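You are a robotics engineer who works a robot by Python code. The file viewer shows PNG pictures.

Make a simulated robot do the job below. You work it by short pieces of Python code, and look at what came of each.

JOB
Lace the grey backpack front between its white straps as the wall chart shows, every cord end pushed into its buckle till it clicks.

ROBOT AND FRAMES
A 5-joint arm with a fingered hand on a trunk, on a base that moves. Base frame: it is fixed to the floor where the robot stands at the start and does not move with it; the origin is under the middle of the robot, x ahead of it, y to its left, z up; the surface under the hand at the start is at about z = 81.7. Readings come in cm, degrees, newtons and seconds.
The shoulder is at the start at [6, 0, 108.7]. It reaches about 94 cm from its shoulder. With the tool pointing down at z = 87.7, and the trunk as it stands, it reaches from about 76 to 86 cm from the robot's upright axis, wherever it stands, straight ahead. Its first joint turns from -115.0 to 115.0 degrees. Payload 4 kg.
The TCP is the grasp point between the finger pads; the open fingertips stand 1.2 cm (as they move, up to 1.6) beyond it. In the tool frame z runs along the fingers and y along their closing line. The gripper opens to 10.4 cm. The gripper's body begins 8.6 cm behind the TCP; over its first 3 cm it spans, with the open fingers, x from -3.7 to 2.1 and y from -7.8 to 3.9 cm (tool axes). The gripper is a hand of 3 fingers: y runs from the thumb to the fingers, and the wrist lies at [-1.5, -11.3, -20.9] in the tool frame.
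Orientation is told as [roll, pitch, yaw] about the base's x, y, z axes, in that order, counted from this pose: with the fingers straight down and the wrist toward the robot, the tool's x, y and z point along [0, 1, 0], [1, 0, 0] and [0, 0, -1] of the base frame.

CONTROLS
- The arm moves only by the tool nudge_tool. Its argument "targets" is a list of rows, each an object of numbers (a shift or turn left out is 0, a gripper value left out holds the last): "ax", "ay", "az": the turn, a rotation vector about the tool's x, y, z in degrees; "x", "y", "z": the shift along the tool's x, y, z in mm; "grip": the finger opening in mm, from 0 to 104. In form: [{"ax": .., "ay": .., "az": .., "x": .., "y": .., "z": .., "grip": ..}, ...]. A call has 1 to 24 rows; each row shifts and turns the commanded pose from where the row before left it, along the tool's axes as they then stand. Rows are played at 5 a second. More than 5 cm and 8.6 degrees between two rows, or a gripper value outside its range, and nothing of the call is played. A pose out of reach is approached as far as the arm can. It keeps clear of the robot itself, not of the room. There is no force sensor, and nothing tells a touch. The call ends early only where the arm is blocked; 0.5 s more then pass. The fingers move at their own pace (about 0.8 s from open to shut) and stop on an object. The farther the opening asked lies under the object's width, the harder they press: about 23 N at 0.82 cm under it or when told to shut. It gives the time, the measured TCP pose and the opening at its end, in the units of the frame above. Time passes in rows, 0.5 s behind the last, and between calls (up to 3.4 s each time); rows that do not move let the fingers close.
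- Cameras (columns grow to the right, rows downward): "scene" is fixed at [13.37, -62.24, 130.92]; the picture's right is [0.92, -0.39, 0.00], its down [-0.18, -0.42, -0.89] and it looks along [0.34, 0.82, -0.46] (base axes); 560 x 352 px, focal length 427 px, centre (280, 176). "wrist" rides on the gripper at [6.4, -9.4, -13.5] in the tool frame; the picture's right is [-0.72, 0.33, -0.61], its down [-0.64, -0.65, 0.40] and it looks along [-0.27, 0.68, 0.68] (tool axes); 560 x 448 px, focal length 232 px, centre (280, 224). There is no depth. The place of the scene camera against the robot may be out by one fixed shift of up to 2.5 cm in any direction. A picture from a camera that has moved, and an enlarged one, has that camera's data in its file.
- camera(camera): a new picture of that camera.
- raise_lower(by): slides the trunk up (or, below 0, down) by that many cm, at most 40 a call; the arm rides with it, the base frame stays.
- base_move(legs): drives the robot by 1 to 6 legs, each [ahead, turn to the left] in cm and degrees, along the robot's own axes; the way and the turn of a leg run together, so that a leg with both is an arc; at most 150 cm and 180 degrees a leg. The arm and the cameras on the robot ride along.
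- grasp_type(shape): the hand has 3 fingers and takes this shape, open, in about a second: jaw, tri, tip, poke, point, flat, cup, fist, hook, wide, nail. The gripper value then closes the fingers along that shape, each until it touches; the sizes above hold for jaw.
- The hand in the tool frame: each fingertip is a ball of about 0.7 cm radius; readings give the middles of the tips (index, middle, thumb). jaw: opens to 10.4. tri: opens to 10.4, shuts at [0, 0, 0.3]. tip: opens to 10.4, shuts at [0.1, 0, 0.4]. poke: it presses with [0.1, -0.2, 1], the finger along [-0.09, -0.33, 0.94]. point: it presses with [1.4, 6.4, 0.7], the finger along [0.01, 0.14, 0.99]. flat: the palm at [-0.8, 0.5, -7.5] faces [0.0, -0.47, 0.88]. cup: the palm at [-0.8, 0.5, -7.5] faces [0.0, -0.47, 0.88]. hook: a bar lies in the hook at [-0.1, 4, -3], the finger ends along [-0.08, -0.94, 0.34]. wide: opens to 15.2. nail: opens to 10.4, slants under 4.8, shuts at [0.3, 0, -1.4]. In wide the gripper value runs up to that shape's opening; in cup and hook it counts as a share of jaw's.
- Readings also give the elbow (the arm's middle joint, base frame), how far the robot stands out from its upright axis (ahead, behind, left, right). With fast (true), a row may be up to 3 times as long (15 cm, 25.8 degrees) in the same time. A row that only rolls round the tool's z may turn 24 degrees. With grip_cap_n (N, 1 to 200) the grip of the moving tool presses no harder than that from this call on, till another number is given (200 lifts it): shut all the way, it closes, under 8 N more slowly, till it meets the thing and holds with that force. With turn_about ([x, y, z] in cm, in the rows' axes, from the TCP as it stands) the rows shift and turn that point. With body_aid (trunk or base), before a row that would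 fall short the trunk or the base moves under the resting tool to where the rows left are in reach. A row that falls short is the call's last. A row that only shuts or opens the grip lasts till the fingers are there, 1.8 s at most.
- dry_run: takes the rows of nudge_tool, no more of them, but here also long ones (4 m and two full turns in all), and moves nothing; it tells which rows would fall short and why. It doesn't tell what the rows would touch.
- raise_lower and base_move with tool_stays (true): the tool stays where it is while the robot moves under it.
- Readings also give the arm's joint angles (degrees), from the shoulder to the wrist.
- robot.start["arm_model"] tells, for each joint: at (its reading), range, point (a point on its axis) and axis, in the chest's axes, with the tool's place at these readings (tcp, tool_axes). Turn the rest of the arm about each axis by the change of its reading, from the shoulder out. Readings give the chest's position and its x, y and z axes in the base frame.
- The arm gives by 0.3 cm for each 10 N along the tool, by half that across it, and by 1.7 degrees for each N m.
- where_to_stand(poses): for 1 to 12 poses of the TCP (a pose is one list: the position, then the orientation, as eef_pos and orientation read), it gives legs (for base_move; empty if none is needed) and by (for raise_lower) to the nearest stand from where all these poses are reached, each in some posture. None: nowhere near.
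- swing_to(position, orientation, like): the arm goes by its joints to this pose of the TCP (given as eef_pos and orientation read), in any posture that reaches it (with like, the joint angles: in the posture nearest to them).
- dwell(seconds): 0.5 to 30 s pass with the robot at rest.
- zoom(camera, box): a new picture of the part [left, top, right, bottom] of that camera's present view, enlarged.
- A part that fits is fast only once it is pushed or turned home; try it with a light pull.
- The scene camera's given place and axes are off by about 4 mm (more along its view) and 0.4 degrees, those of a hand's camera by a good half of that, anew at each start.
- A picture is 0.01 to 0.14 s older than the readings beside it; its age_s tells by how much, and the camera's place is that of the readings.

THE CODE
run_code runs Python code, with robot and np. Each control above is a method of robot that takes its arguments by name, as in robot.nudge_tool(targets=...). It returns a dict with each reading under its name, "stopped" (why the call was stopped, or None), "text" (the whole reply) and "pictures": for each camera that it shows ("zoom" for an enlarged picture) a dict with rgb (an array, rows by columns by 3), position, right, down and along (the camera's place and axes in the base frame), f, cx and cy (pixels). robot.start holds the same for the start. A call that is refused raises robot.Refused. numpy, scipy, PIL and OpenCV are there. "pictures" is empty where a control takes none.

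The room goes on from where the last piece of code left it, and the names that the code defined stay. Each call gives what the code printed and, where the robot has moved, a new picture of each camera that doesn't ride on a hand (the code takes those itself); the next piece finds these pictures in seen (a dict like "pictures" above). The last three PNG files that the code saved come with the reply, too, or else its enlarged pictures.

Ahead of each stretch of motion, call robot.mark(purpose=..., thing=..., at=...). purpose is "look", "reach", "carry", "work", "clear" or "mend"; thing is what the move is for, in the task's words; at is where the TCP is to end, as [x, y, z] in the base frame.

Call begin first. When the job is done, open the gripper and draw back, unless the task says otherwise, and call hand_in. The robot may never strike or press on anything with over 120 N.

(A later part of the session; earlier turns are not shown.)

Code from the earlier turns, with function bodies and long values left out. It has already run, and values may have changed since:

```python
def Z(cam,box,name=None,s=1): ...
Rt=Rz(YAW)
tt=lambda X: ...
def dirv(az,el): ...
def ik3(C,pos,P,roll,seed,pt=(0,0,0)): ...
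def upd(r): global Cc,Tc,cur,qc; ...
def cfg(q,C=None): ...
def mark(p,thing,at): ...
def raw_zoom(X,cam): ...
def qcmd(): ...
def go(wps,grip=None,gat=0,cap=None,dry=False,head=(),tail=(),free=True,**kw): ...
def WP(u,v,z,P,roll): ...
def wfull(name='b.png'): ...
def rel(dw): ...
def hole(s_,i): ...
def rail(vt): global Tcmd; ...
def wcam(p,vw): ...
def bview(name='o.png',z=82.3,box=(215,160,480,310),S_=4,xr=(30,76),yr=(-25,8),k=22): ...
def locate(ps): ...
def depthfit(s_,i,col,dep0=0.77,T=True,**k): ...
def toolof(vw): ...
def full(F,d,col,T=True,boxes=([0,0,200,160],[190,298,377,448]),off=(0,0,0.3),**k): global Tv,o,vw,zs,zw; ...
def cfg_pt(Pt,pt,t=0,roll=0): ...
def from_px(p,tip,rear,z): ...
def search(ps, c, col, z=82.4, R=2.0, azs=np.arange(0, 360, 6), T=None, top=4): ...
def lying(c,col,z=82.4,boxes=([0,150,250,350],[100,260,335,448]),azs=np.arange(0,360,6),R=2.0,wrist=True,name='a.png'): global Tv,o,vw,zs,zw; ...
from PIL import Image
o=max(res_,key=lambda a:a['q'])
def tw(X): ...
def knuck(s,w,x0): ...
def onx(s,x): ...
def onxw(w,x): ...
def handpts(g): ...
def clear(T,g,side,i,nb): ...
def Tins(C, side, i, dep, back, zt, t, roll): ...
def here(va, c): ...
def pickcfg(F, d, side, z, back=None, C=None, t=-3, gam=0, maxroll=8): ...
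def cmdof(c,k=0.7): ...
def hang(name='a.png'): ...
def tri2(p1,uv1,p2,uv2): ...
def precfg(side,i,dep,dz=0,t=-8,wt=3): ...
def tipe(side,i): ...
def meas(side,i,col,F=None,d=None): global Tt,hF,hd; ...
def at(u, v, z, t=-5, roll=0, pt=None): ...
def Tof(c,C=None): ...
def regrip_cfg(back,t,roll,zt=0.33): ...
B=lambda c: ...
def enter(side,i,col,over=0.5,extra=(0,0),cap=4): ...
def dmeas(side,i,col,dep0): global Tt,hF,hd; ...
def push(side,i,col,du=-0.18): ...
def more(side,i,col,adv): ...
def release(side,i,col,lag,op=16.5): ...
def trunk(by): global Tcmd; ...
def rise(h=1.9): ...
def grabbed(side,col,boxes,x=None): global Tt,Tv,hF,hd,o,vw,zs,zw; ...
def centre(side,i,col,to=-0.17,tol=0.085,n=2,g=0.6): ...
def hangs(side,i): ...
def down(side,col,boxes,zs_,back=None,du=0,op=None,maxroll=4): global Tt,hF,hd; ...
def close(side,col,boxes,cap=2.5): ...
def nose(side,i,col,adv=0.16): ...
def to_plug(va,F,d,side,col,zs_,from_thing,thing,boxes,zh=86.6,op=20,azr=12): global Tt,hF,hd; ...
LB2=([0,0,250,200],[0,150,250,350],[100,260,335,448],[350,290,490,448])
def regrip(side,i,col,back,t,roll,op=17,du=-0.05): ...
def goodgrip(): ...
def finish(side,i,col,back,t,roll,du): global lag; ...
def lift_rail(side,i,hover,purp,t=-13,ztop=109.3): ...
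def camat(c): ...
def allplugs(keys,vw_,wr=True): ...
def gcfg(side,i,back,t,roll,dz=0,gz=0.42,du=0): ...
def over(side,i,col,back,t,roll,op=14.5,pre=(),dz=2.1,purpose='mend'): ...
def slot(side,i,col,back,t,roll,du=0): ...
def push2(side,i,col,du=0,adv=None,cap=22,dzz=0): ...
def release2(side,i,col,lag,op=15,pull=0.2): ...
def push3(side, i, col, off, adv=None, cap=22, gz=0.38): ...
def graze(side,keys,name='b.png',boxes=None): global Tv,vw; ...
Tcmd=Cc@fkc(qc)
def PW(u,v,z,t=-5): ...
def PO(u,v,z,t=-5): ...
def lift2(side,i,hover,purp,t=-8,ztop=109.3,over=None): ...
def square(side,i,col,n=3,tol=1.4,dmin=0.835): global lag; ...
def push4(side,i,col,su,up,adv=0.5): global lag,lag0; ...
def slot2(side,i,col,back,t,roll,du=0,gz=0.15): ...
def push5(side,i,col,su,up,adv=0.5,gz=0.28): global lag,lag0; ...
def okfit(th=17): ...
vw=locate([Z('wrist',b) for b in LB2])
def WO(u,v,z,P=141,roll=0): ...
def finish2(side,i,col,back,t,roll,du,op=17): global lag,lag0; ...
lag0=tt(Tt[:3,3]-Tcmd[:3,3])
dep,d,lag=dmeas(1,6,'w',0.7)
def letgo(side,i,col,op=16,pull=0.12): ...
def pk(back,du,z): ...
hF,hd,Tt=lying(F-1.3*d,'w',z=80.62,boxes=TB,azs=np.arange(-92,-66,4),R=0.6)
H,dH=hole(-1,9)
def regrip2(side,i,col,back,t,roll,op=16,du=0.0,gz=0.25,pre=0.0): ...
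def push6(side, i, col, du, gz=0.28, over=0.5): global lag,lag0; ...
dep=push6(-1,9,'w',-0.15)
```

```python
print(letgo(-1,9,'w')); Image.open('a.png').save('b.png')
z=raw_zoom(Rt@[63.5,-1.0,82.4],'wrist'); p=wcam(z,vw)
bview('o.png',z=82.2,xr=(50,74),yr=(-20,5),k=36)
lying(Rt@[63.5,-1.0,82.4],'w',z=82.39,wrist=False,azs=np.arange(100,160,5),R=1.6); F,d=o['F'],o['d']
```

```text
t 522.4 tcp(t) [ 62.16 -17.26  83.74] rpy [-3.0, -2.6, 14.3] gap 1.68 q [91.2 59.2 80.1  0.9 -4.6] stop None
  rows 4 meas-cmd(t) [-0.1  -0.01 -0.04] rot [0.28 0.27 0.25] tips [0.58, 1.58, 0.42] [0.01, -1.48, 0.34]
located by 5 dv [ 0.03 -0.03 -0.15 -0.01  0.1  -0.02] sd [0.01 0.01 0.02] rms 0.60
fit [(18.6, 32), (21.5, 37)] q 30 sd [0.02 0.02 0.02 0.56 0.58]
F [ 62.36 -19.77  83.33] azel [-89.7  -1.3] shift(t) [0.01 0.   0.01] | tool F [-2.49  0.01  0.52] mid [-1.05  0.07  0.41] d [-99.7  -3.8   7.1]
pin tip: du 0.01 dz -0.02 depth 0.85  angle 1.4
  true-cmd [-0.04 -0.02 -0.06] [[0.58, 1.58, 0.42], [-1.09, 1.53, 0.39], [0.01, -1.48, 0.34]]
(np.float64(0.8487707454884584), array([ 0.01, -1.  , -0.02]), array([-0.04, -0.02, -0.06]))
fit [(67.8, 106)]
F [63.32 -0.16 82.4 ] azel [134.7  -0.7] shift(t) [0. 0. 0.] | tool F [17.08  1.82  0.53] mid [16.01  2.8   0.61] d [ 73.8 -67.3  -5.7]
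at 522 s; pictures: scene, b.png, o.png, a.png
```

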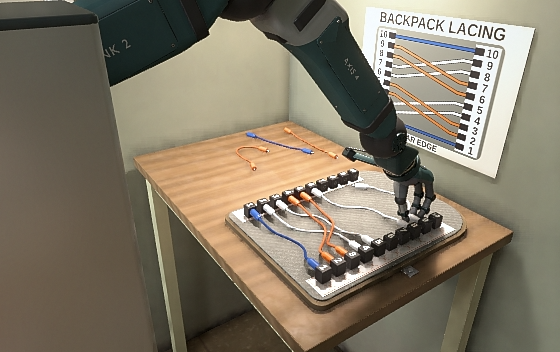

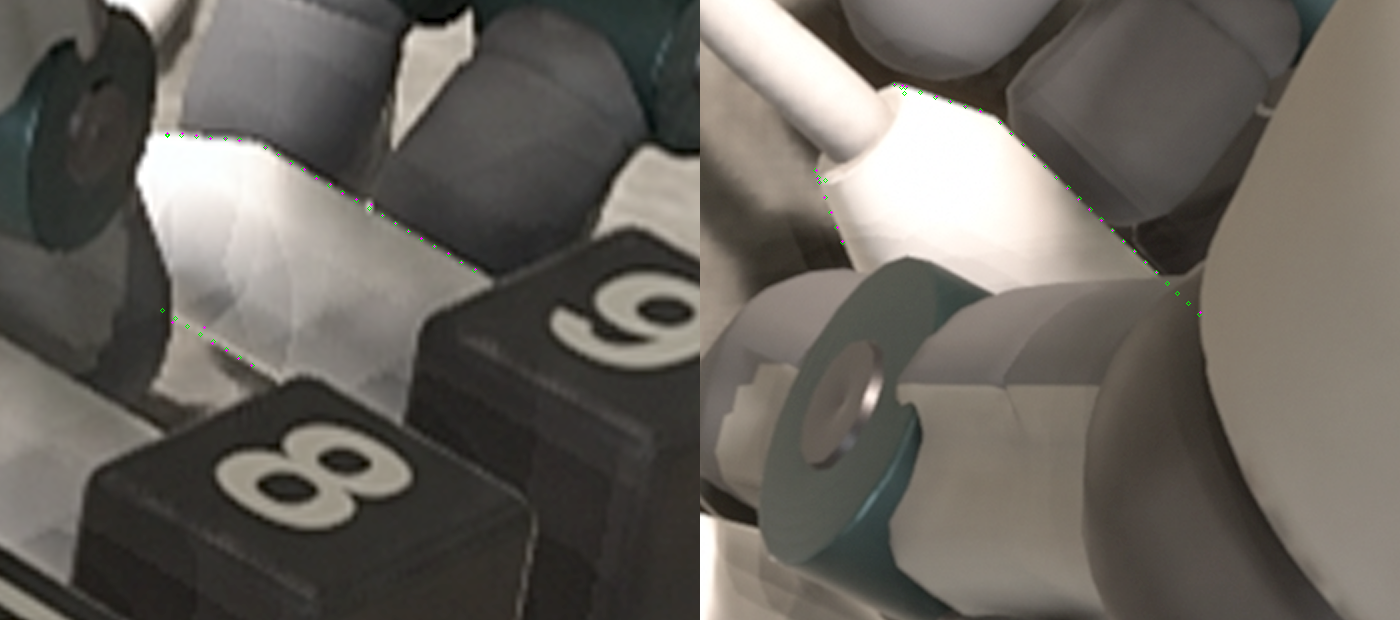

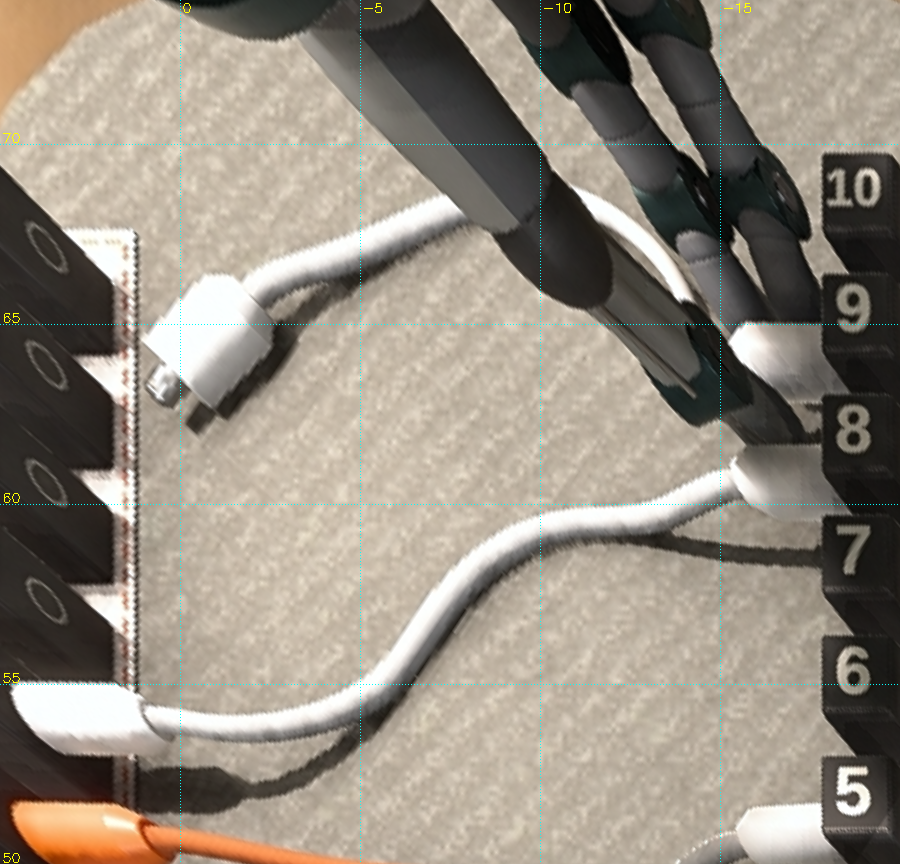

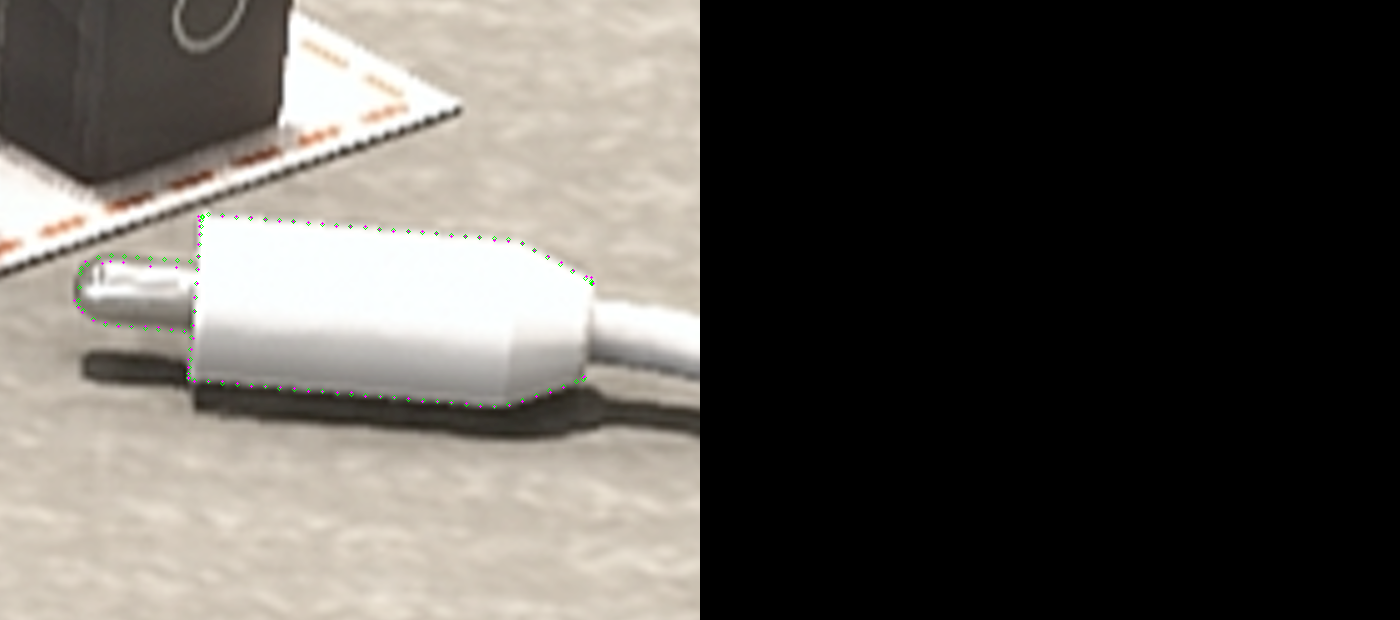

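```python
def to_free(va,uv,from_thing,thing,op=36,zh=86.2):
    global vw,Tt
    ch=WP(*uv,zh,140,0)
    mark('clear',from_thing,rise())
    c1=rise(2.4); c2=here(va,ch); c1b=c1*0.6+c2*0.4; c1b[2]=87.0
    go([c1,c1b,c2],grip=op,gat=2,step=3)
    mark('reach',thing,ch); rail(va)
    vw=locate([Z('wrist',b) for b in LB2]); Tt=toolof(vw); print(tt(Tt[:3,3]),tt(Tcmd[:3,3]),cur['fingertips'])
Tcmd[:3,3]+=0.5*(Tc[:3,3]-Tcmd[:3,3])
to_free(-7.8,(64.4,-1.4),'white cord end in buckle R9','free end of the white cord')
hF,hd,Tt=lying(F-1.3*d,'w',z=82.39,boxes=LB2,azs=np.arange(126,143,4),R=0.6)
```

```text
t 523.6 tcp(t) [ 64.35 -16.63  86.11] rpy [0.2, -2.7, 10.6] gap 3.66 q [91.  59.3 75.1  5.8  0.4] stop None
  rows 3 meas-cmd(t) [ 0.04  0.03 -0.08] rot [0.28 0.18 0.36] tips [0.65, 2.52, 0.35] [0.01, -2.65, 0.26]
base [-7.14 -7.79 90.19] asked -7.8 0.0 meas-cmd [ 0.01 -0.2  -0.08]
t 525.2 tcp(t) [64.27 -1.37 86.02] rpy [0.3, -2.9, 10.9] gap 3.65 q [91.  59.3 75.1  5.7  0.3] stop None
located by 9 dv [ 0.12 -0.2  -0.14 -0.08 -0.01  0.1 ] sd [0.   0.01 0.02] rms 1.11
[64.3  -1.29 86.09] [64.27 -1.25 86.07] [[0.65, 2.52, 0.35], [-1.12, 2.52, 0.37], [0.01, -2.65, 0.26]]
located by 9 dv [ 0.12 -0.2  -0.14 -0.08 -0.01  0.1 ] sd [0.   0.01 0.02] rms 1.10
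fit [(60.9, 106), (75.1, 117)]
F [63.31 -0.15 82.4 ] azel [135.3  -0.7] shift(t) [ 0.01 -0.01 -0.01] | tool F [ 1.12 -1.21  3.63] mid [ 0.12 -0.16  3.67] d [ 69.  -72.4  -2.3]
at 525 s; pictures: scene, a.png
```

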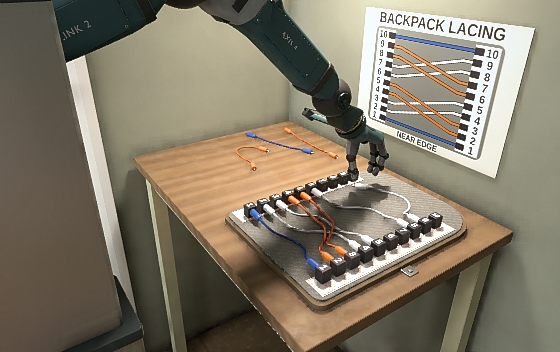

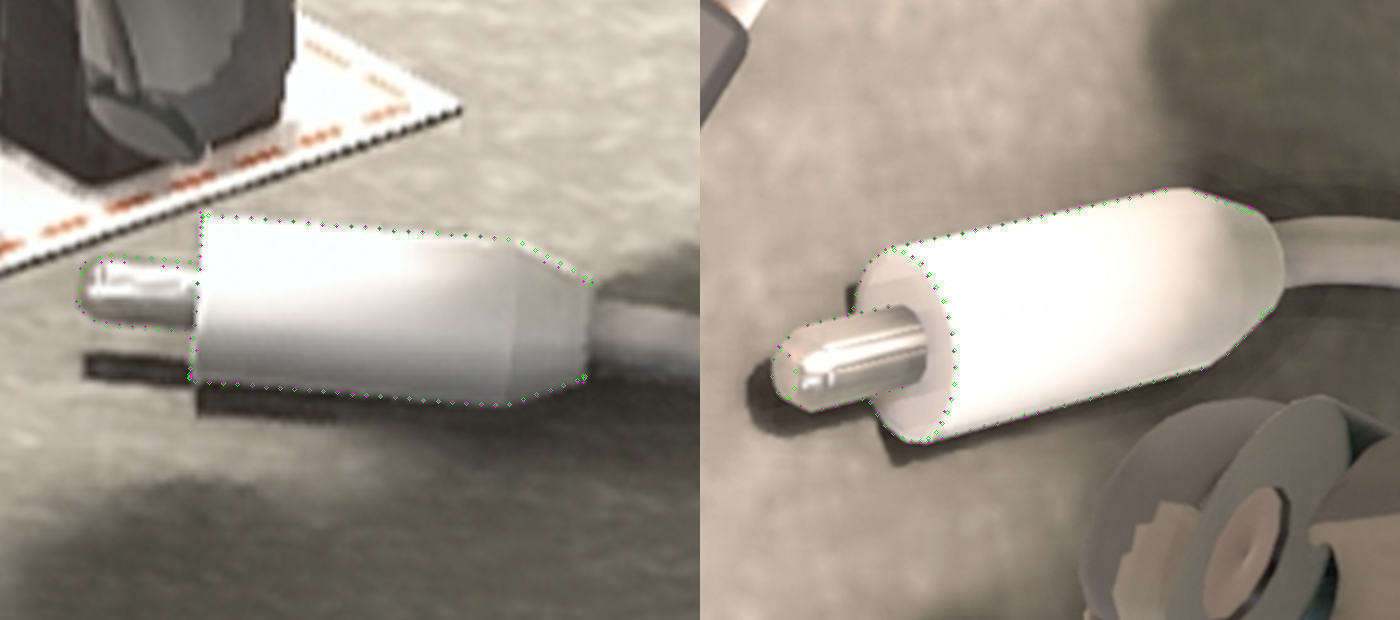

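```python
off=(Tt[:3,3]-Tcmd[:3,3])*0.8; off[2]=0.0
mark('work','free end of the white cord, swung into line',WP(60.4,-1.9,82.98,141,0))
go([WO(64.55,-1.5,84.3),WO(64.5,-1.5,83.05),WO(63.3,-1.55,82.98),WO(60.4,-1.9,82.98)],step=1.3,free=False)
hF,hd,Tt=lying(Rt@[62.3,-0.8,82.4],'w',z=82.39,boxes=LB2,azs=np.arange(74,126,5),R=1.2); print(tt(Tt[:3,3]),cur['fingertips']); wfull('b.png')
```

```text
t 527.0 tcp(t) [60.29 -1.98 82.95] rpy [0.4, -1.8, 10.2] gap 3.64 q [91.5 57.9 84.4 -1.1  0.4] stop None
  rows 7 meas-cmd(t) [-0.07 -0.12 -0.03] rot [0.18 0.42 0.35] tips [0.65, 2.52, 0.35] [0.01, -2.65, 0.26]
located by 10 dv [-0.01 -0.02 -0.15 -0.06 -0.01 -0.09] sd [0.   0.   0.01] rms 0.62
fit [(45.0, 91), (74.9, 119)]
F [61.03  0.24 82.37] azel [102.9  -0.9] shift(t) [-0.   -0.01 -0.01] | tool F [2.18 0.64 0.7 ] mid [0.77 1.01 0.68] d [ 96.8 -25.1   1.2]
[60.31 -1.92 83.04] [[0.65, 2.52, 0.35], [-1.12, 2.52, 0.37], [0.01, -2.65, 0.26]]
at 527 s; pictures: scene, a.png, b.png
```

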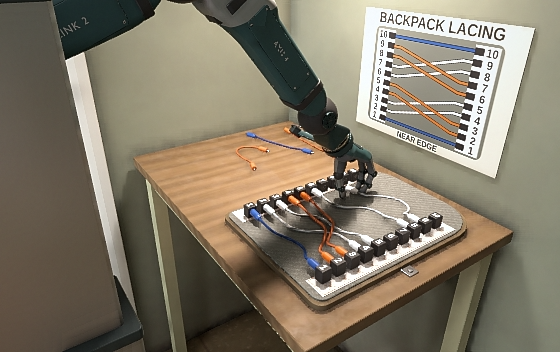

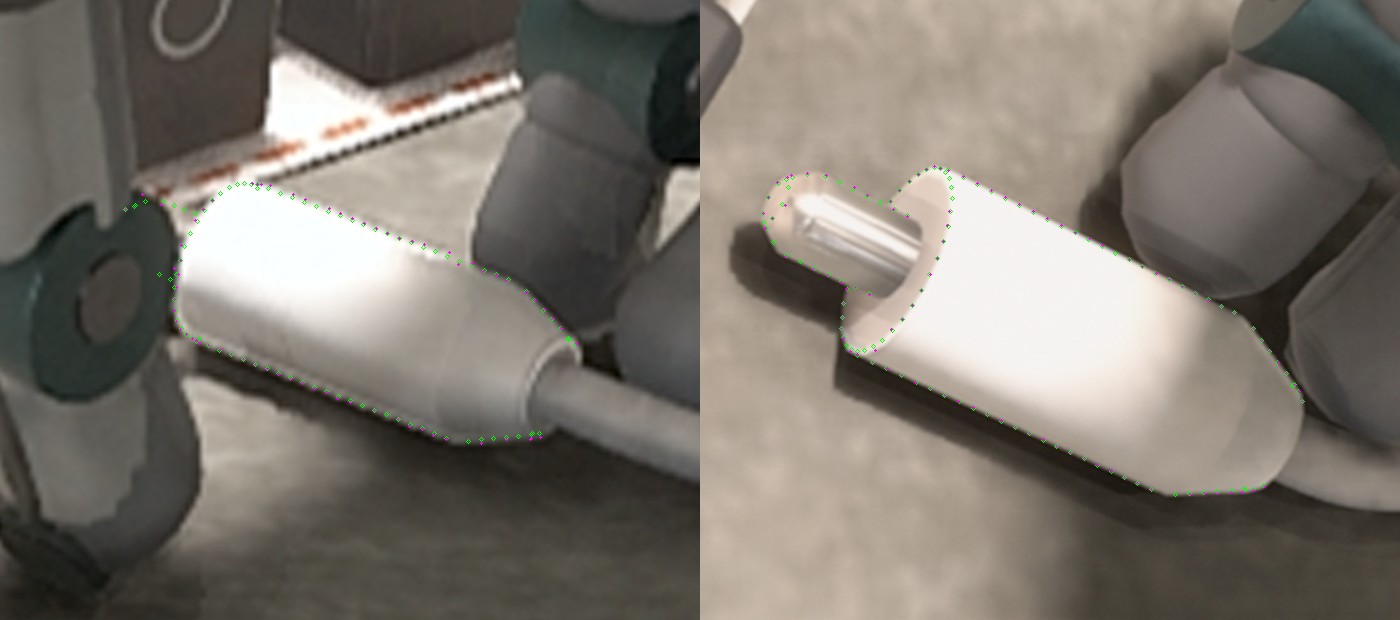

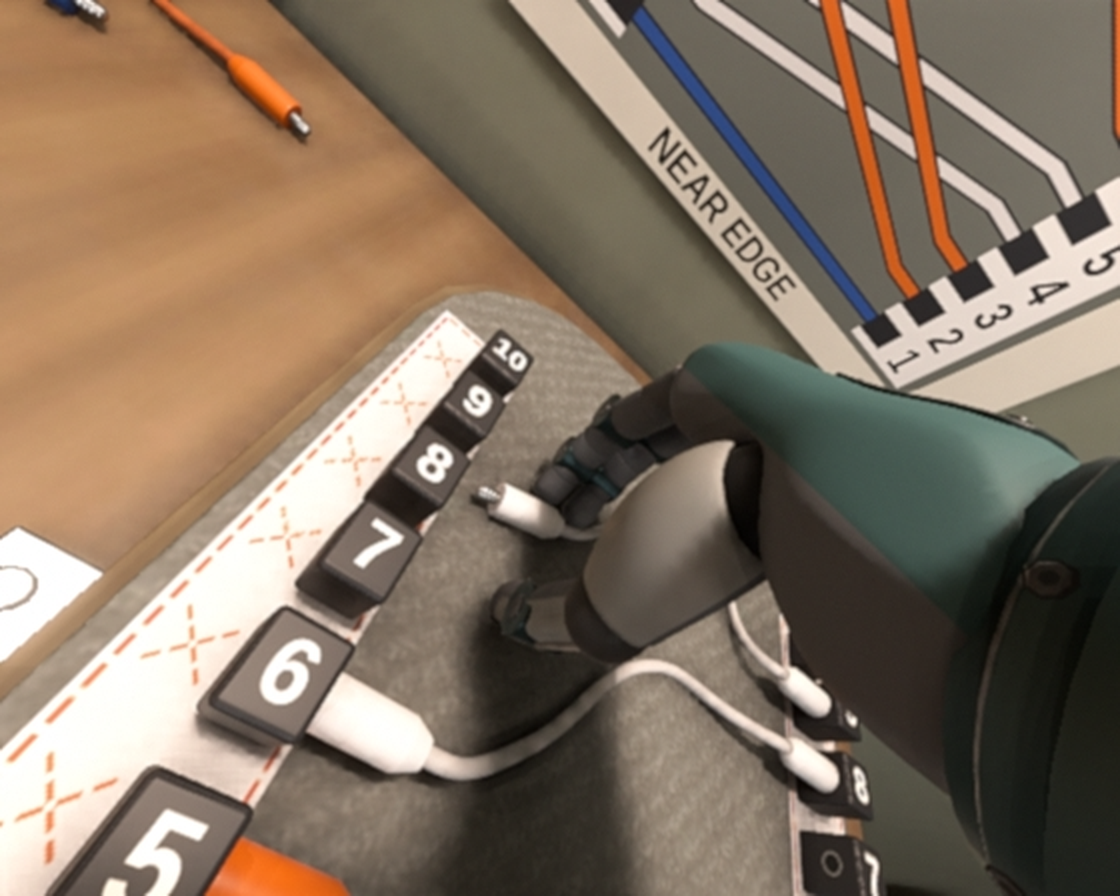

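```python
mark('reach','free end of the white cord',o['F']-1.2*o['d'])
go([rel(Tt[:3,:3]@[0.55,0.5,0]),rel(Tt[:3,:3]@[1.08,0.8,0.04])],step=0.5,ease=False,free=False,grip=21,gat=1,cap=2.5,tail=[dict(grip=0)])
grabbed(1,'w',LB2,1.2); goodgrip()
```

```text
t 529.7 tcp(t) [61.12 -0.83 83.08] rpy [0.4, -1.8, 11.1] gap 0.73 q [90.6 58.9 81.8  0.4  0.5] stop None
  rows 4 meas-cmd(t) [-0.08 -0.01  0.11] rot [0.18 0.32 0.42] tips [0.69, 0.89, 0.4] [-0.01, -1.3, 0.32]
located by 9 dv [ 0.02 -0.09 -0.06  0.03 -0.04  0.09] sd [0.   0.01 0.01] rms 0.52
fit [(27.2, 50), (20.0, 74)] q 29 sd [0.02 0.02 0.02 0.46 0.57]
fit [(29.9, 47), (58.2, 87)] q 68 sd [0.02 0.01 0.01 0.23 0.31]
fit [(26.5, 51), (12.3, 58)] q 22 sd [0.03 0.02 0.02 0.65 0.64]
F [60.9   0.26 82.35] azel [100.4  -1. ] shift(t) [ 0.01 -0.    0.  ] | tool F [ 1.12 -0.35  0.82] mid [-0.31 -0.07  0.79] d [ 98.1 -19.4   1.7]
[61.21 -0.86 83.17] [61.2  -0.82 82.97] [[0.69, 0.89, 0.4], [-1.09, 1.2, 0.39], [-0.01, -1.3, 0.32]]
grip ok False
at 530 s; pictures: scene, a.png
```

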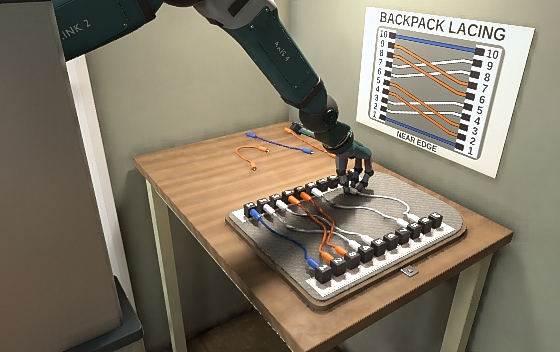

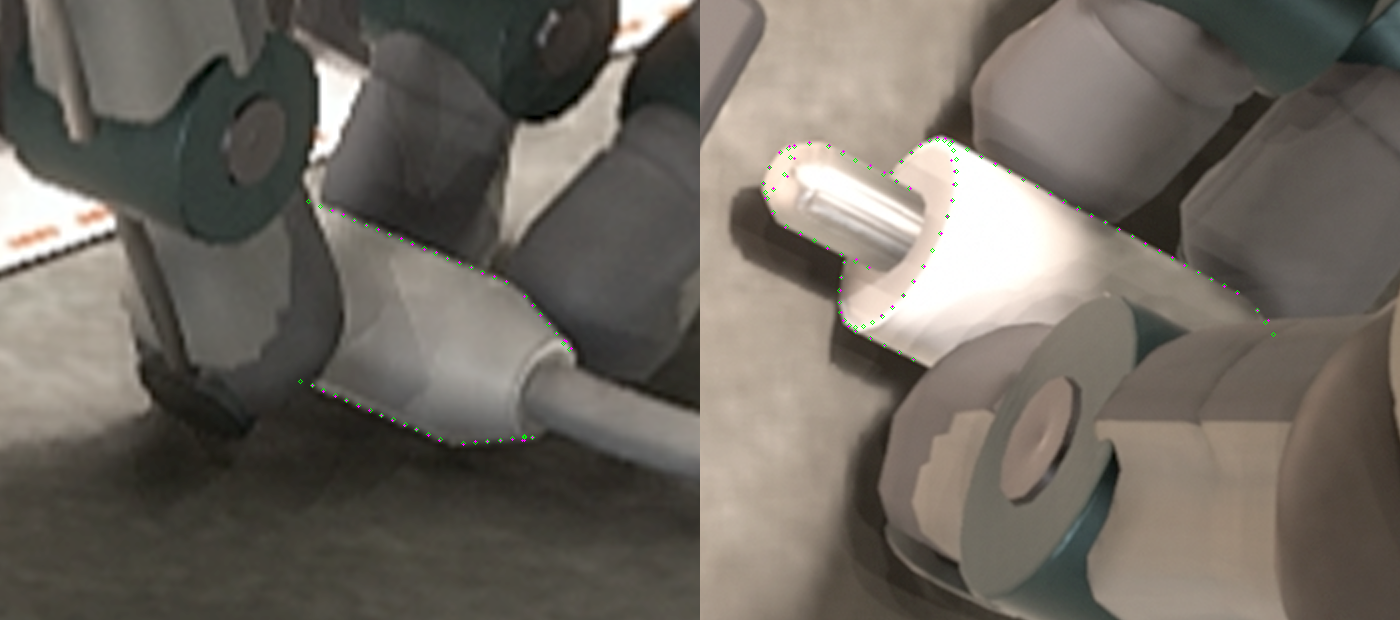

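```python
go([rel([0,0,-0.25])],step=0.13,ease=False,free=False)
hF,hd,Tt=full(o['F'],o['d'],'w',boxes=LB2); print(tt(Tt[:3,3]),tt(Tcmd[:3,3]),cur['fingertips']); goodgrip()
```

```text
t 530.3 tcp(t) [61.19 -0.81 83.15] rpy [0.4, -1.9, 11.1] gap 0.72 q [90.6 59.1 81.7  0.3  0.4] stop None
  rows 2 meas-cmd(t) [-0.    0.02  0.43] rot [0.08 0.32 0.42] tips [0.69, 0.89, 0.4] [-0.01, -1.3, 0.32]
located by 9 dv [ 0.07  0.04 -0.1  -0.01  0.05  0.04] sd [0.   0.01 0.01] rms 0.51
fit [(29.3, 47), (57.7, 87)] q 67 sd [0.02 0.01 0.01 0.23 0.3 ]
F [60.91  0.26 82.35] azel [100.3  -0.8] shift(t) [ 0. -0. -0.] | tool F [ 1.12 -0.36  0.74] mid [-0.3  -0.08  0.73] d [ 98.1 -19.3   1.4]
[61.24 -0.87 83.1 ] [61.2  -0.82 82.72] [[0.69, 0.89, 0.4], [-1.09, 1.2, 0.39], [-0.01, -1.3, 0.32]]
grip ok False
at 530 s; pictures: scene, a.png
```

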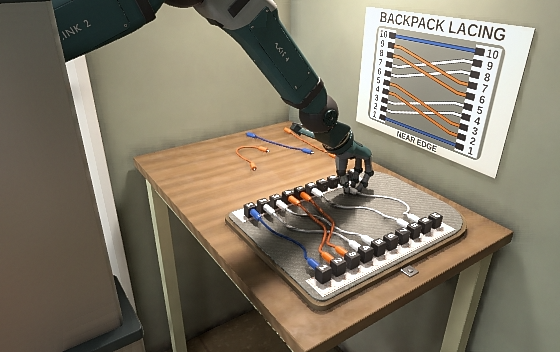

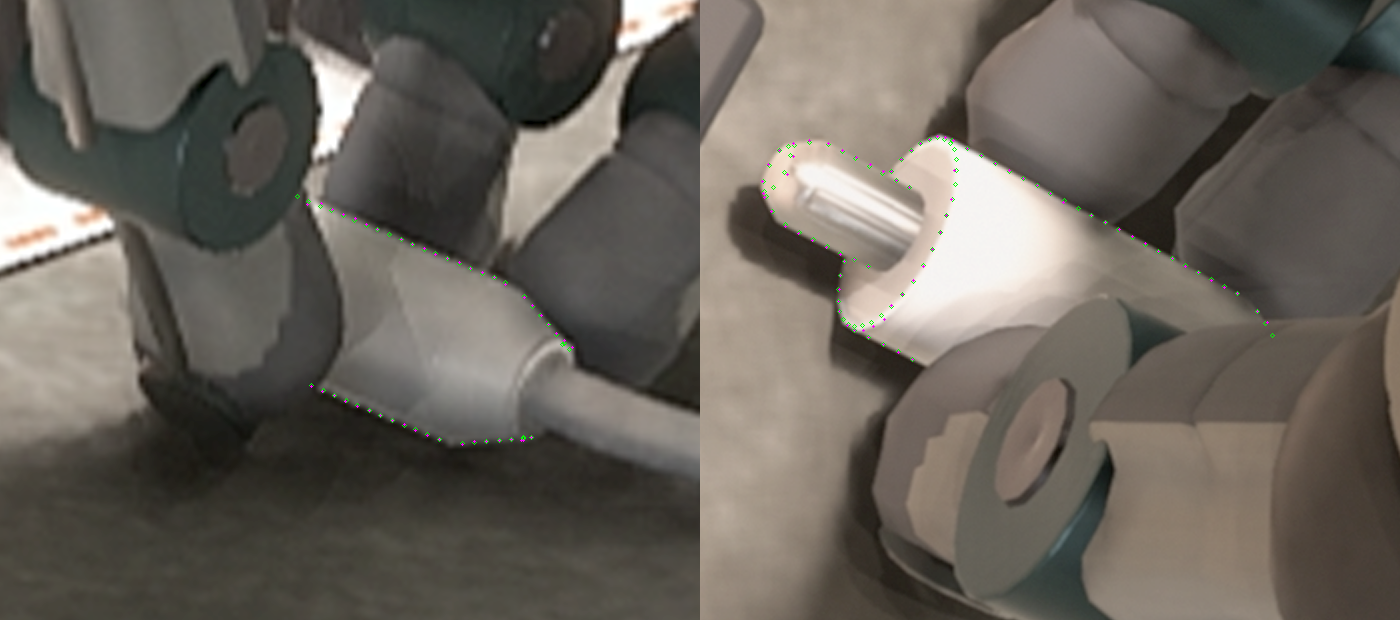

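```python
c6=precfg(1,7,-0.5,0.05,t=-2); print(tt(c6[:3]),c6[3:],precfg.m); c6[:3]-=Rt@[0.05,0.0,0.05]
mark('carry','white cord end to buckle L7',c6)
c0=cfg(qcmd()); c1=c0*0.85+c6*0.15; c1[2]=c6[2]-0.1
go([c1,c6],step=1.1,astep=4,free=False); meas(1,7,'w')
```

```text
[56.17 -0.41 83.94] [140.6    9.63] 6.06183934013506
t 532.1 tcp(t) [56.1  -0.52 84.11] rpy [6.1, -1.7, 3.7] gap 0.72 q [90.7 51.9 96.1 -7.1  9.6] stop None
  rows 7 meas-cmd(t) [-0.02 -0.11  0.22] rot [ 0.29 -0.    0.1 ] tips [0.69, 0.89, 0.4] [0.15, -1.32, 0.32]
located by 15 dv [ 0.09 -0.11 -0.07  0.07 -0.04 -0.04] sd [0.   0.   0.01] rms 0.65
fit [(31.4, 55), (55.1, 85)] q 65 sd [0.01 0.01 0.02 0.25 0.3 ]
F [56.1   0.9  83.44] azel [91.6  6. ] shift(t) [ 0.01 -0.01  0.01] | tool F [ 1.18 -0.34  0.8 ] mid [-0.25 -0.1   0.8 ] d [ 98.6 -16.6  -0.5]
pin tip: du 0.12 dz 0.21 depth -0.42  angle 6.2
  true-cmd [0.12 0.02 0.23] [[0.69, 0.89, 0.4], [-1.09, 1.2, 0.39], [0.15, -1.32, 0.32]]
at 532 s; pictures: scene, a.png
```

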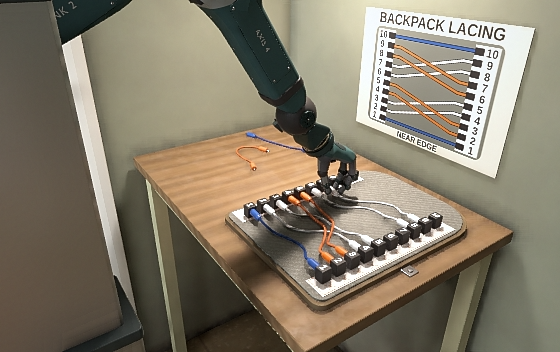

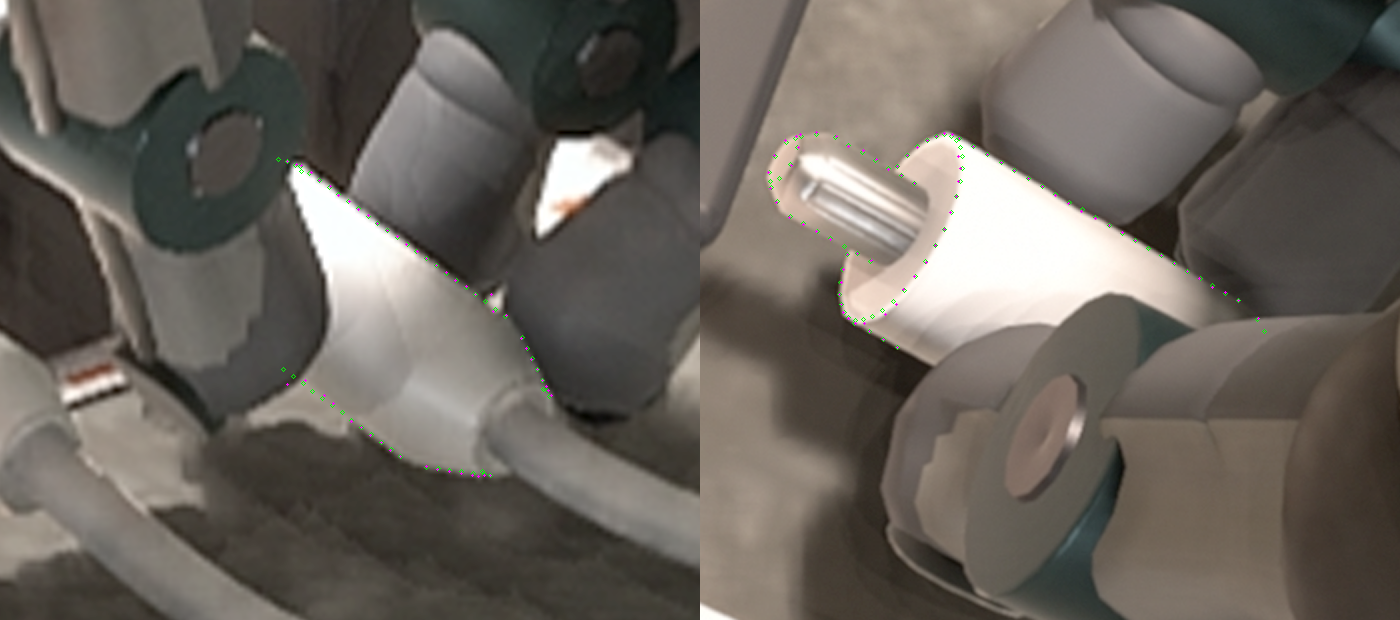

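```python
H,dH=hole(1,7); mark('work','white cord end into buckle L7',H-1.5*dH+[0,0,0.6])
tipF=hF+0.88*hd; c0=cfg(qcmd())
q,e=ik3(Cc,H-0.2*dH+Rt@[0.02,0,-0.01],c0[3],5.5,qc,pt=tipF); c=cmdof(cfg(q),0.9)
go([c],step=0.3,astep=2.2,ease=False,free=False); meas(1,7,'w')
if centre(1,7,'w',tol=0.09,g=0.7): enter(1,7,'w',over=0.28,cap=3)
```

```text
t 533.1 tcp(t) [56.33 -0.26 83.88] rpy [3.9, -2.1, 6.9] gap 0.72 q [90.3 52.2 95.8 -7.3  6.1] stop None
  rows 3 meas-cmd(t) [ 0.16 -0.11  0.09] rot [0.14 0.39 0.61] tips [0.69, 0.89, 0.4] [0.15, -1.32, 0.32]
located by 16 dv [ 0.05  0.01  0.14  0.03  0.01 -0.06] sd [0.   0.   0.01] rms 0.72
fit [(31.4, 54), (47.1, 73)] q 59 sd [0.01 0.01 0.02 0.24 0.3 ]
F [56.09  1.07 83.18] azel [94.8  3.5] shift(t) [ 0.01 -0.    0.  ] | tool F [ 1.18 -0.33  0.82] mid [-0.25 -0.09  0.82] d [ 98.6 -16.5  -0.2]
pin tip: du 0.06 dz -0.09 depth -0.26  angle 5.9
  true-cmd [ 0.12 -0.04  0.14] [[0.69, 0.89, 0.4], [-1.09, 1.2, 0.39], [0.15, -1.32, 0.32]]
t 534.1 tcp(t) [56.07  0.24 83.86] rpy [3.8, -2.1, 7.4] gap 0.72 q [89.9 52.1 96.1 -7.5  6. ] stop None
  rows 3 meas-cmd(t) [-0.04 -0.15  0.04] rot [0.14 0.28 0.6 ] tips [0.69, 0.89, 0.4] [-0.01, -1.27, 0.35]
located by 16 dv [-0.06 -0.02  0.06 -0.   -0.02 -0.06] sd [0.   0.   0.01] rms 0.76
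fit [(31.3, 52), (36.8, 61)] q 51 sd [0.02 0.01 0.02 0.29 0.33]
F [56.03  1.41 83.16] azel [93.   7.8] shift(t) [ 0.01 -0.01  0.01] | tool F [ 1.08 -0.24  0.79] mid [-0.36 -0.07  0.9 ] d [ 99.  -12.3  -7.4]
pin tip: du 0.03 dz -0.05 depth 0.08  angle 8.3
  true-cmd [ 0.05 -0.13  0.06] [[0.69, 0.89, 0.4], [-1.13, 1.09, 0.42], [-0.01, -1.27, 0.35]]
at 534 s; pictures: scene, a.png
```

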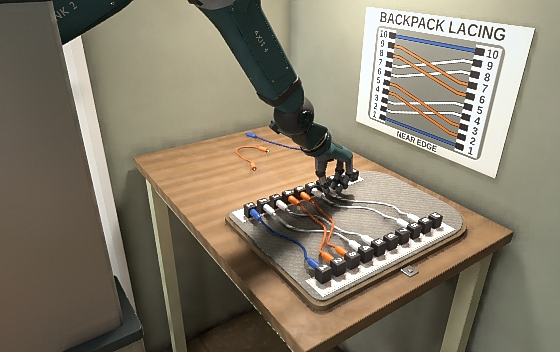

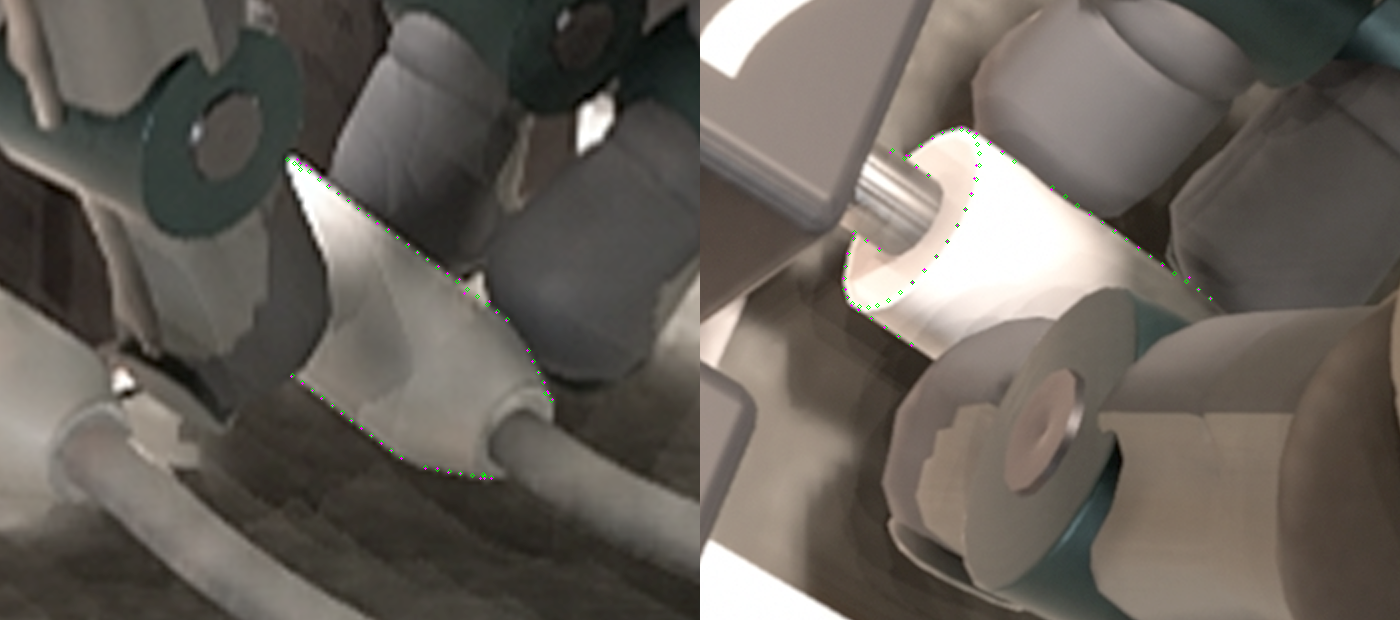

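```python
go([rel(Rt@[-0.06,0.22,0.16])],step=0.14,ease=False,free=False); d=Rt@dirv(92,9); meas(1,7,'w',H+(0.13-.88)*d,d)
```

```text
t 534.9 tcp(t) [56.04  0.4  83.99] rpy [3.5, -2.2, 7.8] gap 0.89 q [89.7 51.9 96.2 -7.4  5.7] stop None
  rows 2 meas-cmd(t) [-0.01 -0.21  0.01] rot [ 0.05 -0.02  0.4 ] tips [0.69, 0.89, 0.4] [-0.01, -1.27, 0.35]
located by 16 dv [ 0.02 -0.04  0.02 -0.01 -0.01 -0.04] sd [0.   0.   0.01] rms 0.55
fit [(33.2, 57), (32.8, 54)] q 49 sd [0.01 0.01 0.01 0.3  0.31]
F [56.    1.48 83.21] azel [92.   4.7] shift(t) [ 0.01 -0.    0.  ] | tool F [ 0.98 -0.2   0.87] mid [-0.47 -0.05  0.91] d [ 99.5 -10.2  -2.3]
pin tip: du 0.02 dz -0.04 depth 0.15  angle 5.1
  true-cmd [ 0.05 -0.17  0.05] [[0.69, 0.89, 0.4], [-1.13, 1.09, 0.42], [-0.01, -1.27, 0.35]]
at 535 s; pictures: scene, a.png
```

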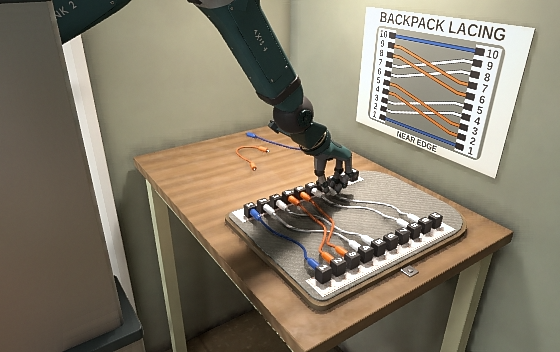

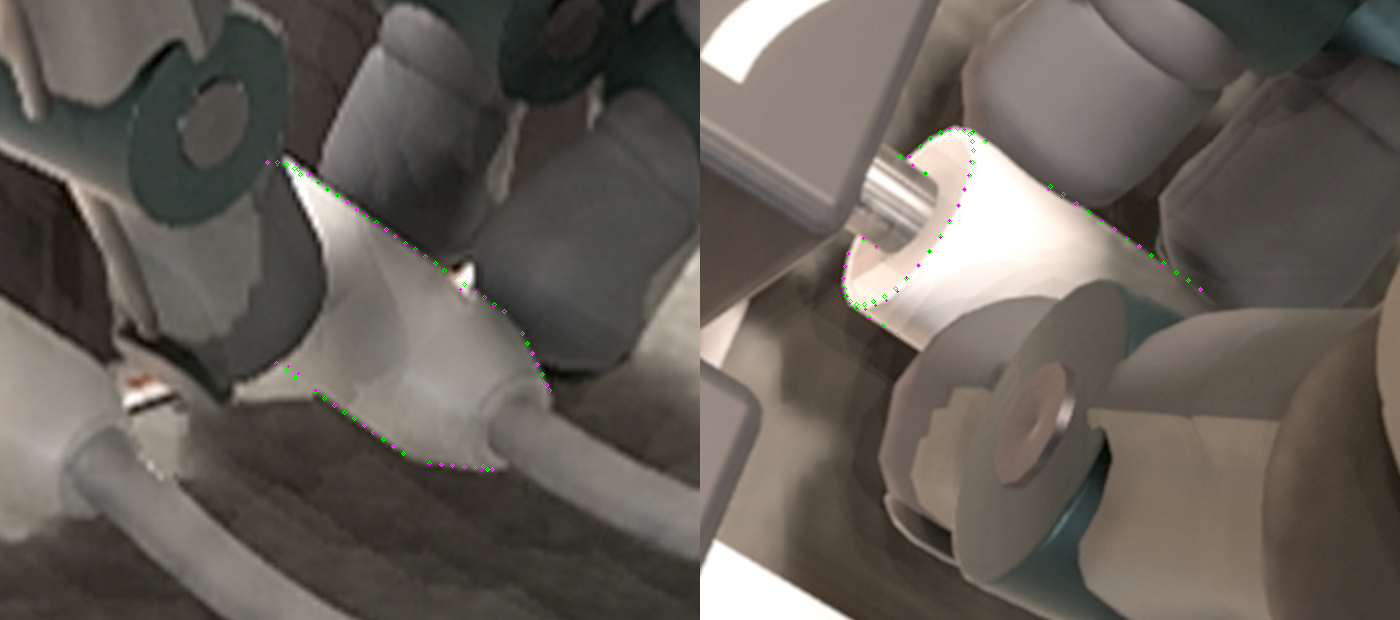

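```python
regrip2(1,7,'w',1.85,-1,1,pre=0.1)
```

```text
t 536.4 tcp(t) [56.05  0.72 84.08] rpy [3.8, -2.0, 8.0] gap 1.68 q [89.5 51.7 96.3 -7.3  5.9] stop None
  rows 3 meas-cmd(t) [-0.    0.01  0.07] rot [0.25 0.29 0.31] tips [0.61, 1.51, 0.32] [0.12, -1.51, 0.23]
t 537.6 tcp(t) [56.03 -0.3  83.35] rpy [0.9, -1.1, 10.7] gap 1.46 q [90.2 52.8 94.8 -5.7  1.4] stop None
  rows 4 meas-cmd(t) [0.02 0.07 0.03] rot [-0.13  0.28  0.44] tips [0.61, 1.51, 0.32] [0.04, -1.56, 0.36]
located by 15 dv [ 0.04 -0.03  0.04 -0.07 -0.03 -0.02] sd [0.   0.01 0.01] rms 0.49
fit [(24.7, 46), (48.1, 82)] q 54 sd [0.02 0.01 0.02 0.3  0.27]
F [56.01  1.47 83.09] azel [92.4 12.3] shift(t) [ 0.   -0.01 -0.  ] | tool F [ 1.82 -0.1   0.28] mid [ 0.41 -0.02  0.57] d [ 97.8  -5.7 -20. ]
pin tip: du 0.02 dz -0.05 depth 0.13  angle 12.6
  true-cmd [0.07 0.01 0.02] [[0.61, 1.51, 0.32], [-1.07, 1.53, 0.42], [0.04, -1.56, 0.36]]
at 538 s; pictures: scene, a.png
```

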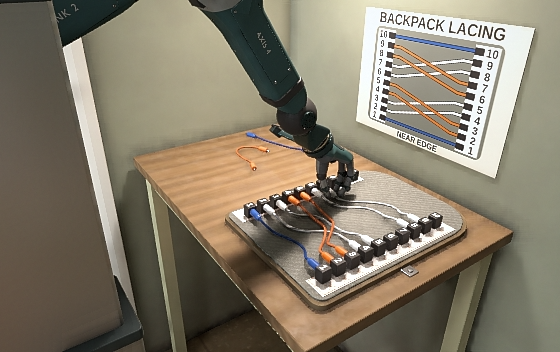

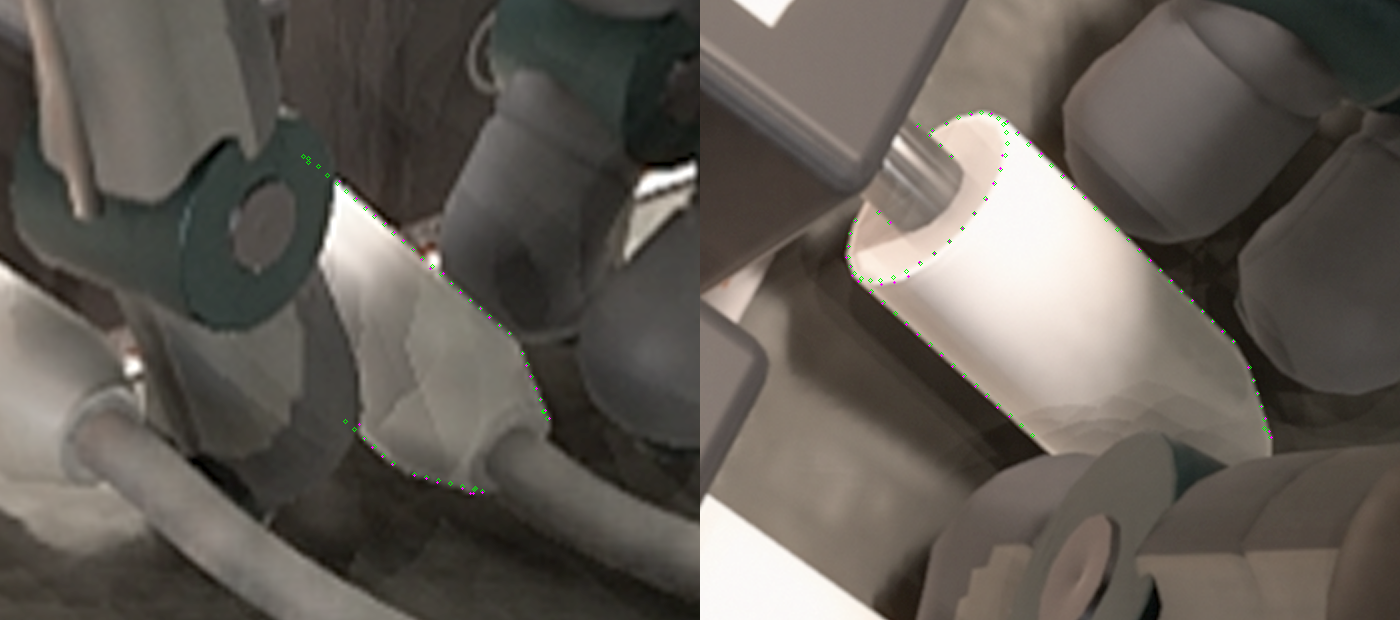

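```python
def push6(side,i,col,du,gz=0.28,over=0.5,upmax=0.42):
    global lag0,lag
    lag0=tt(Tt[:3,3]-Tcmd[:3,3]); dep=tipe(side,i)[1]; d=tt(o['d']); mid=hF-(1.6 if side>0 else 2.1)*hd
    e=tt(Tt[:3,:3]@np.array([0,mid[1]+0.05,mid[2]-gz])); h=np.array([e[0]*0.7,0,e[2]*0.9]); head=[]
    if np.abs(h).max()>0.07: go([rel(Rt@h)],step=0.4,ease=False,free=False,cap=22,tail=[dict(grip=0)])
    else: head=[dict(grip=0)]
    up=np.clip(d[2]*3.0,-0.2,upmax); su=np.clip(d[0]*2.6,-0.25,0.25)+du; adv=0.86-dep+over
    go([rel(Rt@[su*0.8,side*0.2,up*0.9]),rel(Rt@[su,side*0.5,up]),rel(Rt@[su,side*adv,up])],step=0.25,ease=False,free=False,head=head,cap=22)
    dep,d,lag=dmeas(side,i,col,0.75); print('lag',lag-lag0); return dep
push6(1,7,'w',-0.18,upmax=0.56)
```

```text
t 538.9 tcp(t) [56.2  -0.53 83.1 ] rpy [0.9, -1.0, 10.5] gap 0.45 q [90.3 53.2 94.5 -5.9  1.4] stop None
  rows 2 meas-cmd(t) [ 0.17 -0.16  0.07] rot [-0.03  0.27  0.64] tips [1.1, 1.02, 0.4] [0.01, -0.91, 0.2]
t 540.9 tcp(t) [55.77  0.06 83.45] rpy [0.4, -1.0, 11.8] gap 0.41 q [89.7 52.2 95.5 -5.7  0.6] stop None
  rows 7 meas-cmd(t) [ 0.03 -0.81 -0.14] rot [-0.02 -0.2   0.45] tips [0.46, 1.21, 0.5] [-0.13, -0.81, 0.31]
located by 16 dv [ 0.04 -0.09 -0.09  0.02 -0.07 -0.09] sd [0.   0.   0.01] rms 0.56
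fit [(15.9, 23), (36.3, 59)] q 40 sd [0.02 0.02 0.02 0.41 0.47]
F [55.99  1.75 83.23] azel [91.9  5.9] shift(t) [ 0.01 -0.    0.  ] | tool F [1.79 0.1  0.4 ] mid [0.34 0.14 0.54] d [99.5 -3.1 -9.5]
pin tip: du 0.01 dz -0.01 depth 0.42  angle 6.2
  true-cmd [ 0.14 -0.91  0.03] [[0.46, 1.21, 0.5], [-1.11, 0.96, 0.4], [-0.13, -0.81, 0.31]]
lag [ 0.07 -0.92  0.01]
at 541 s; pictures: scene, a.png
```

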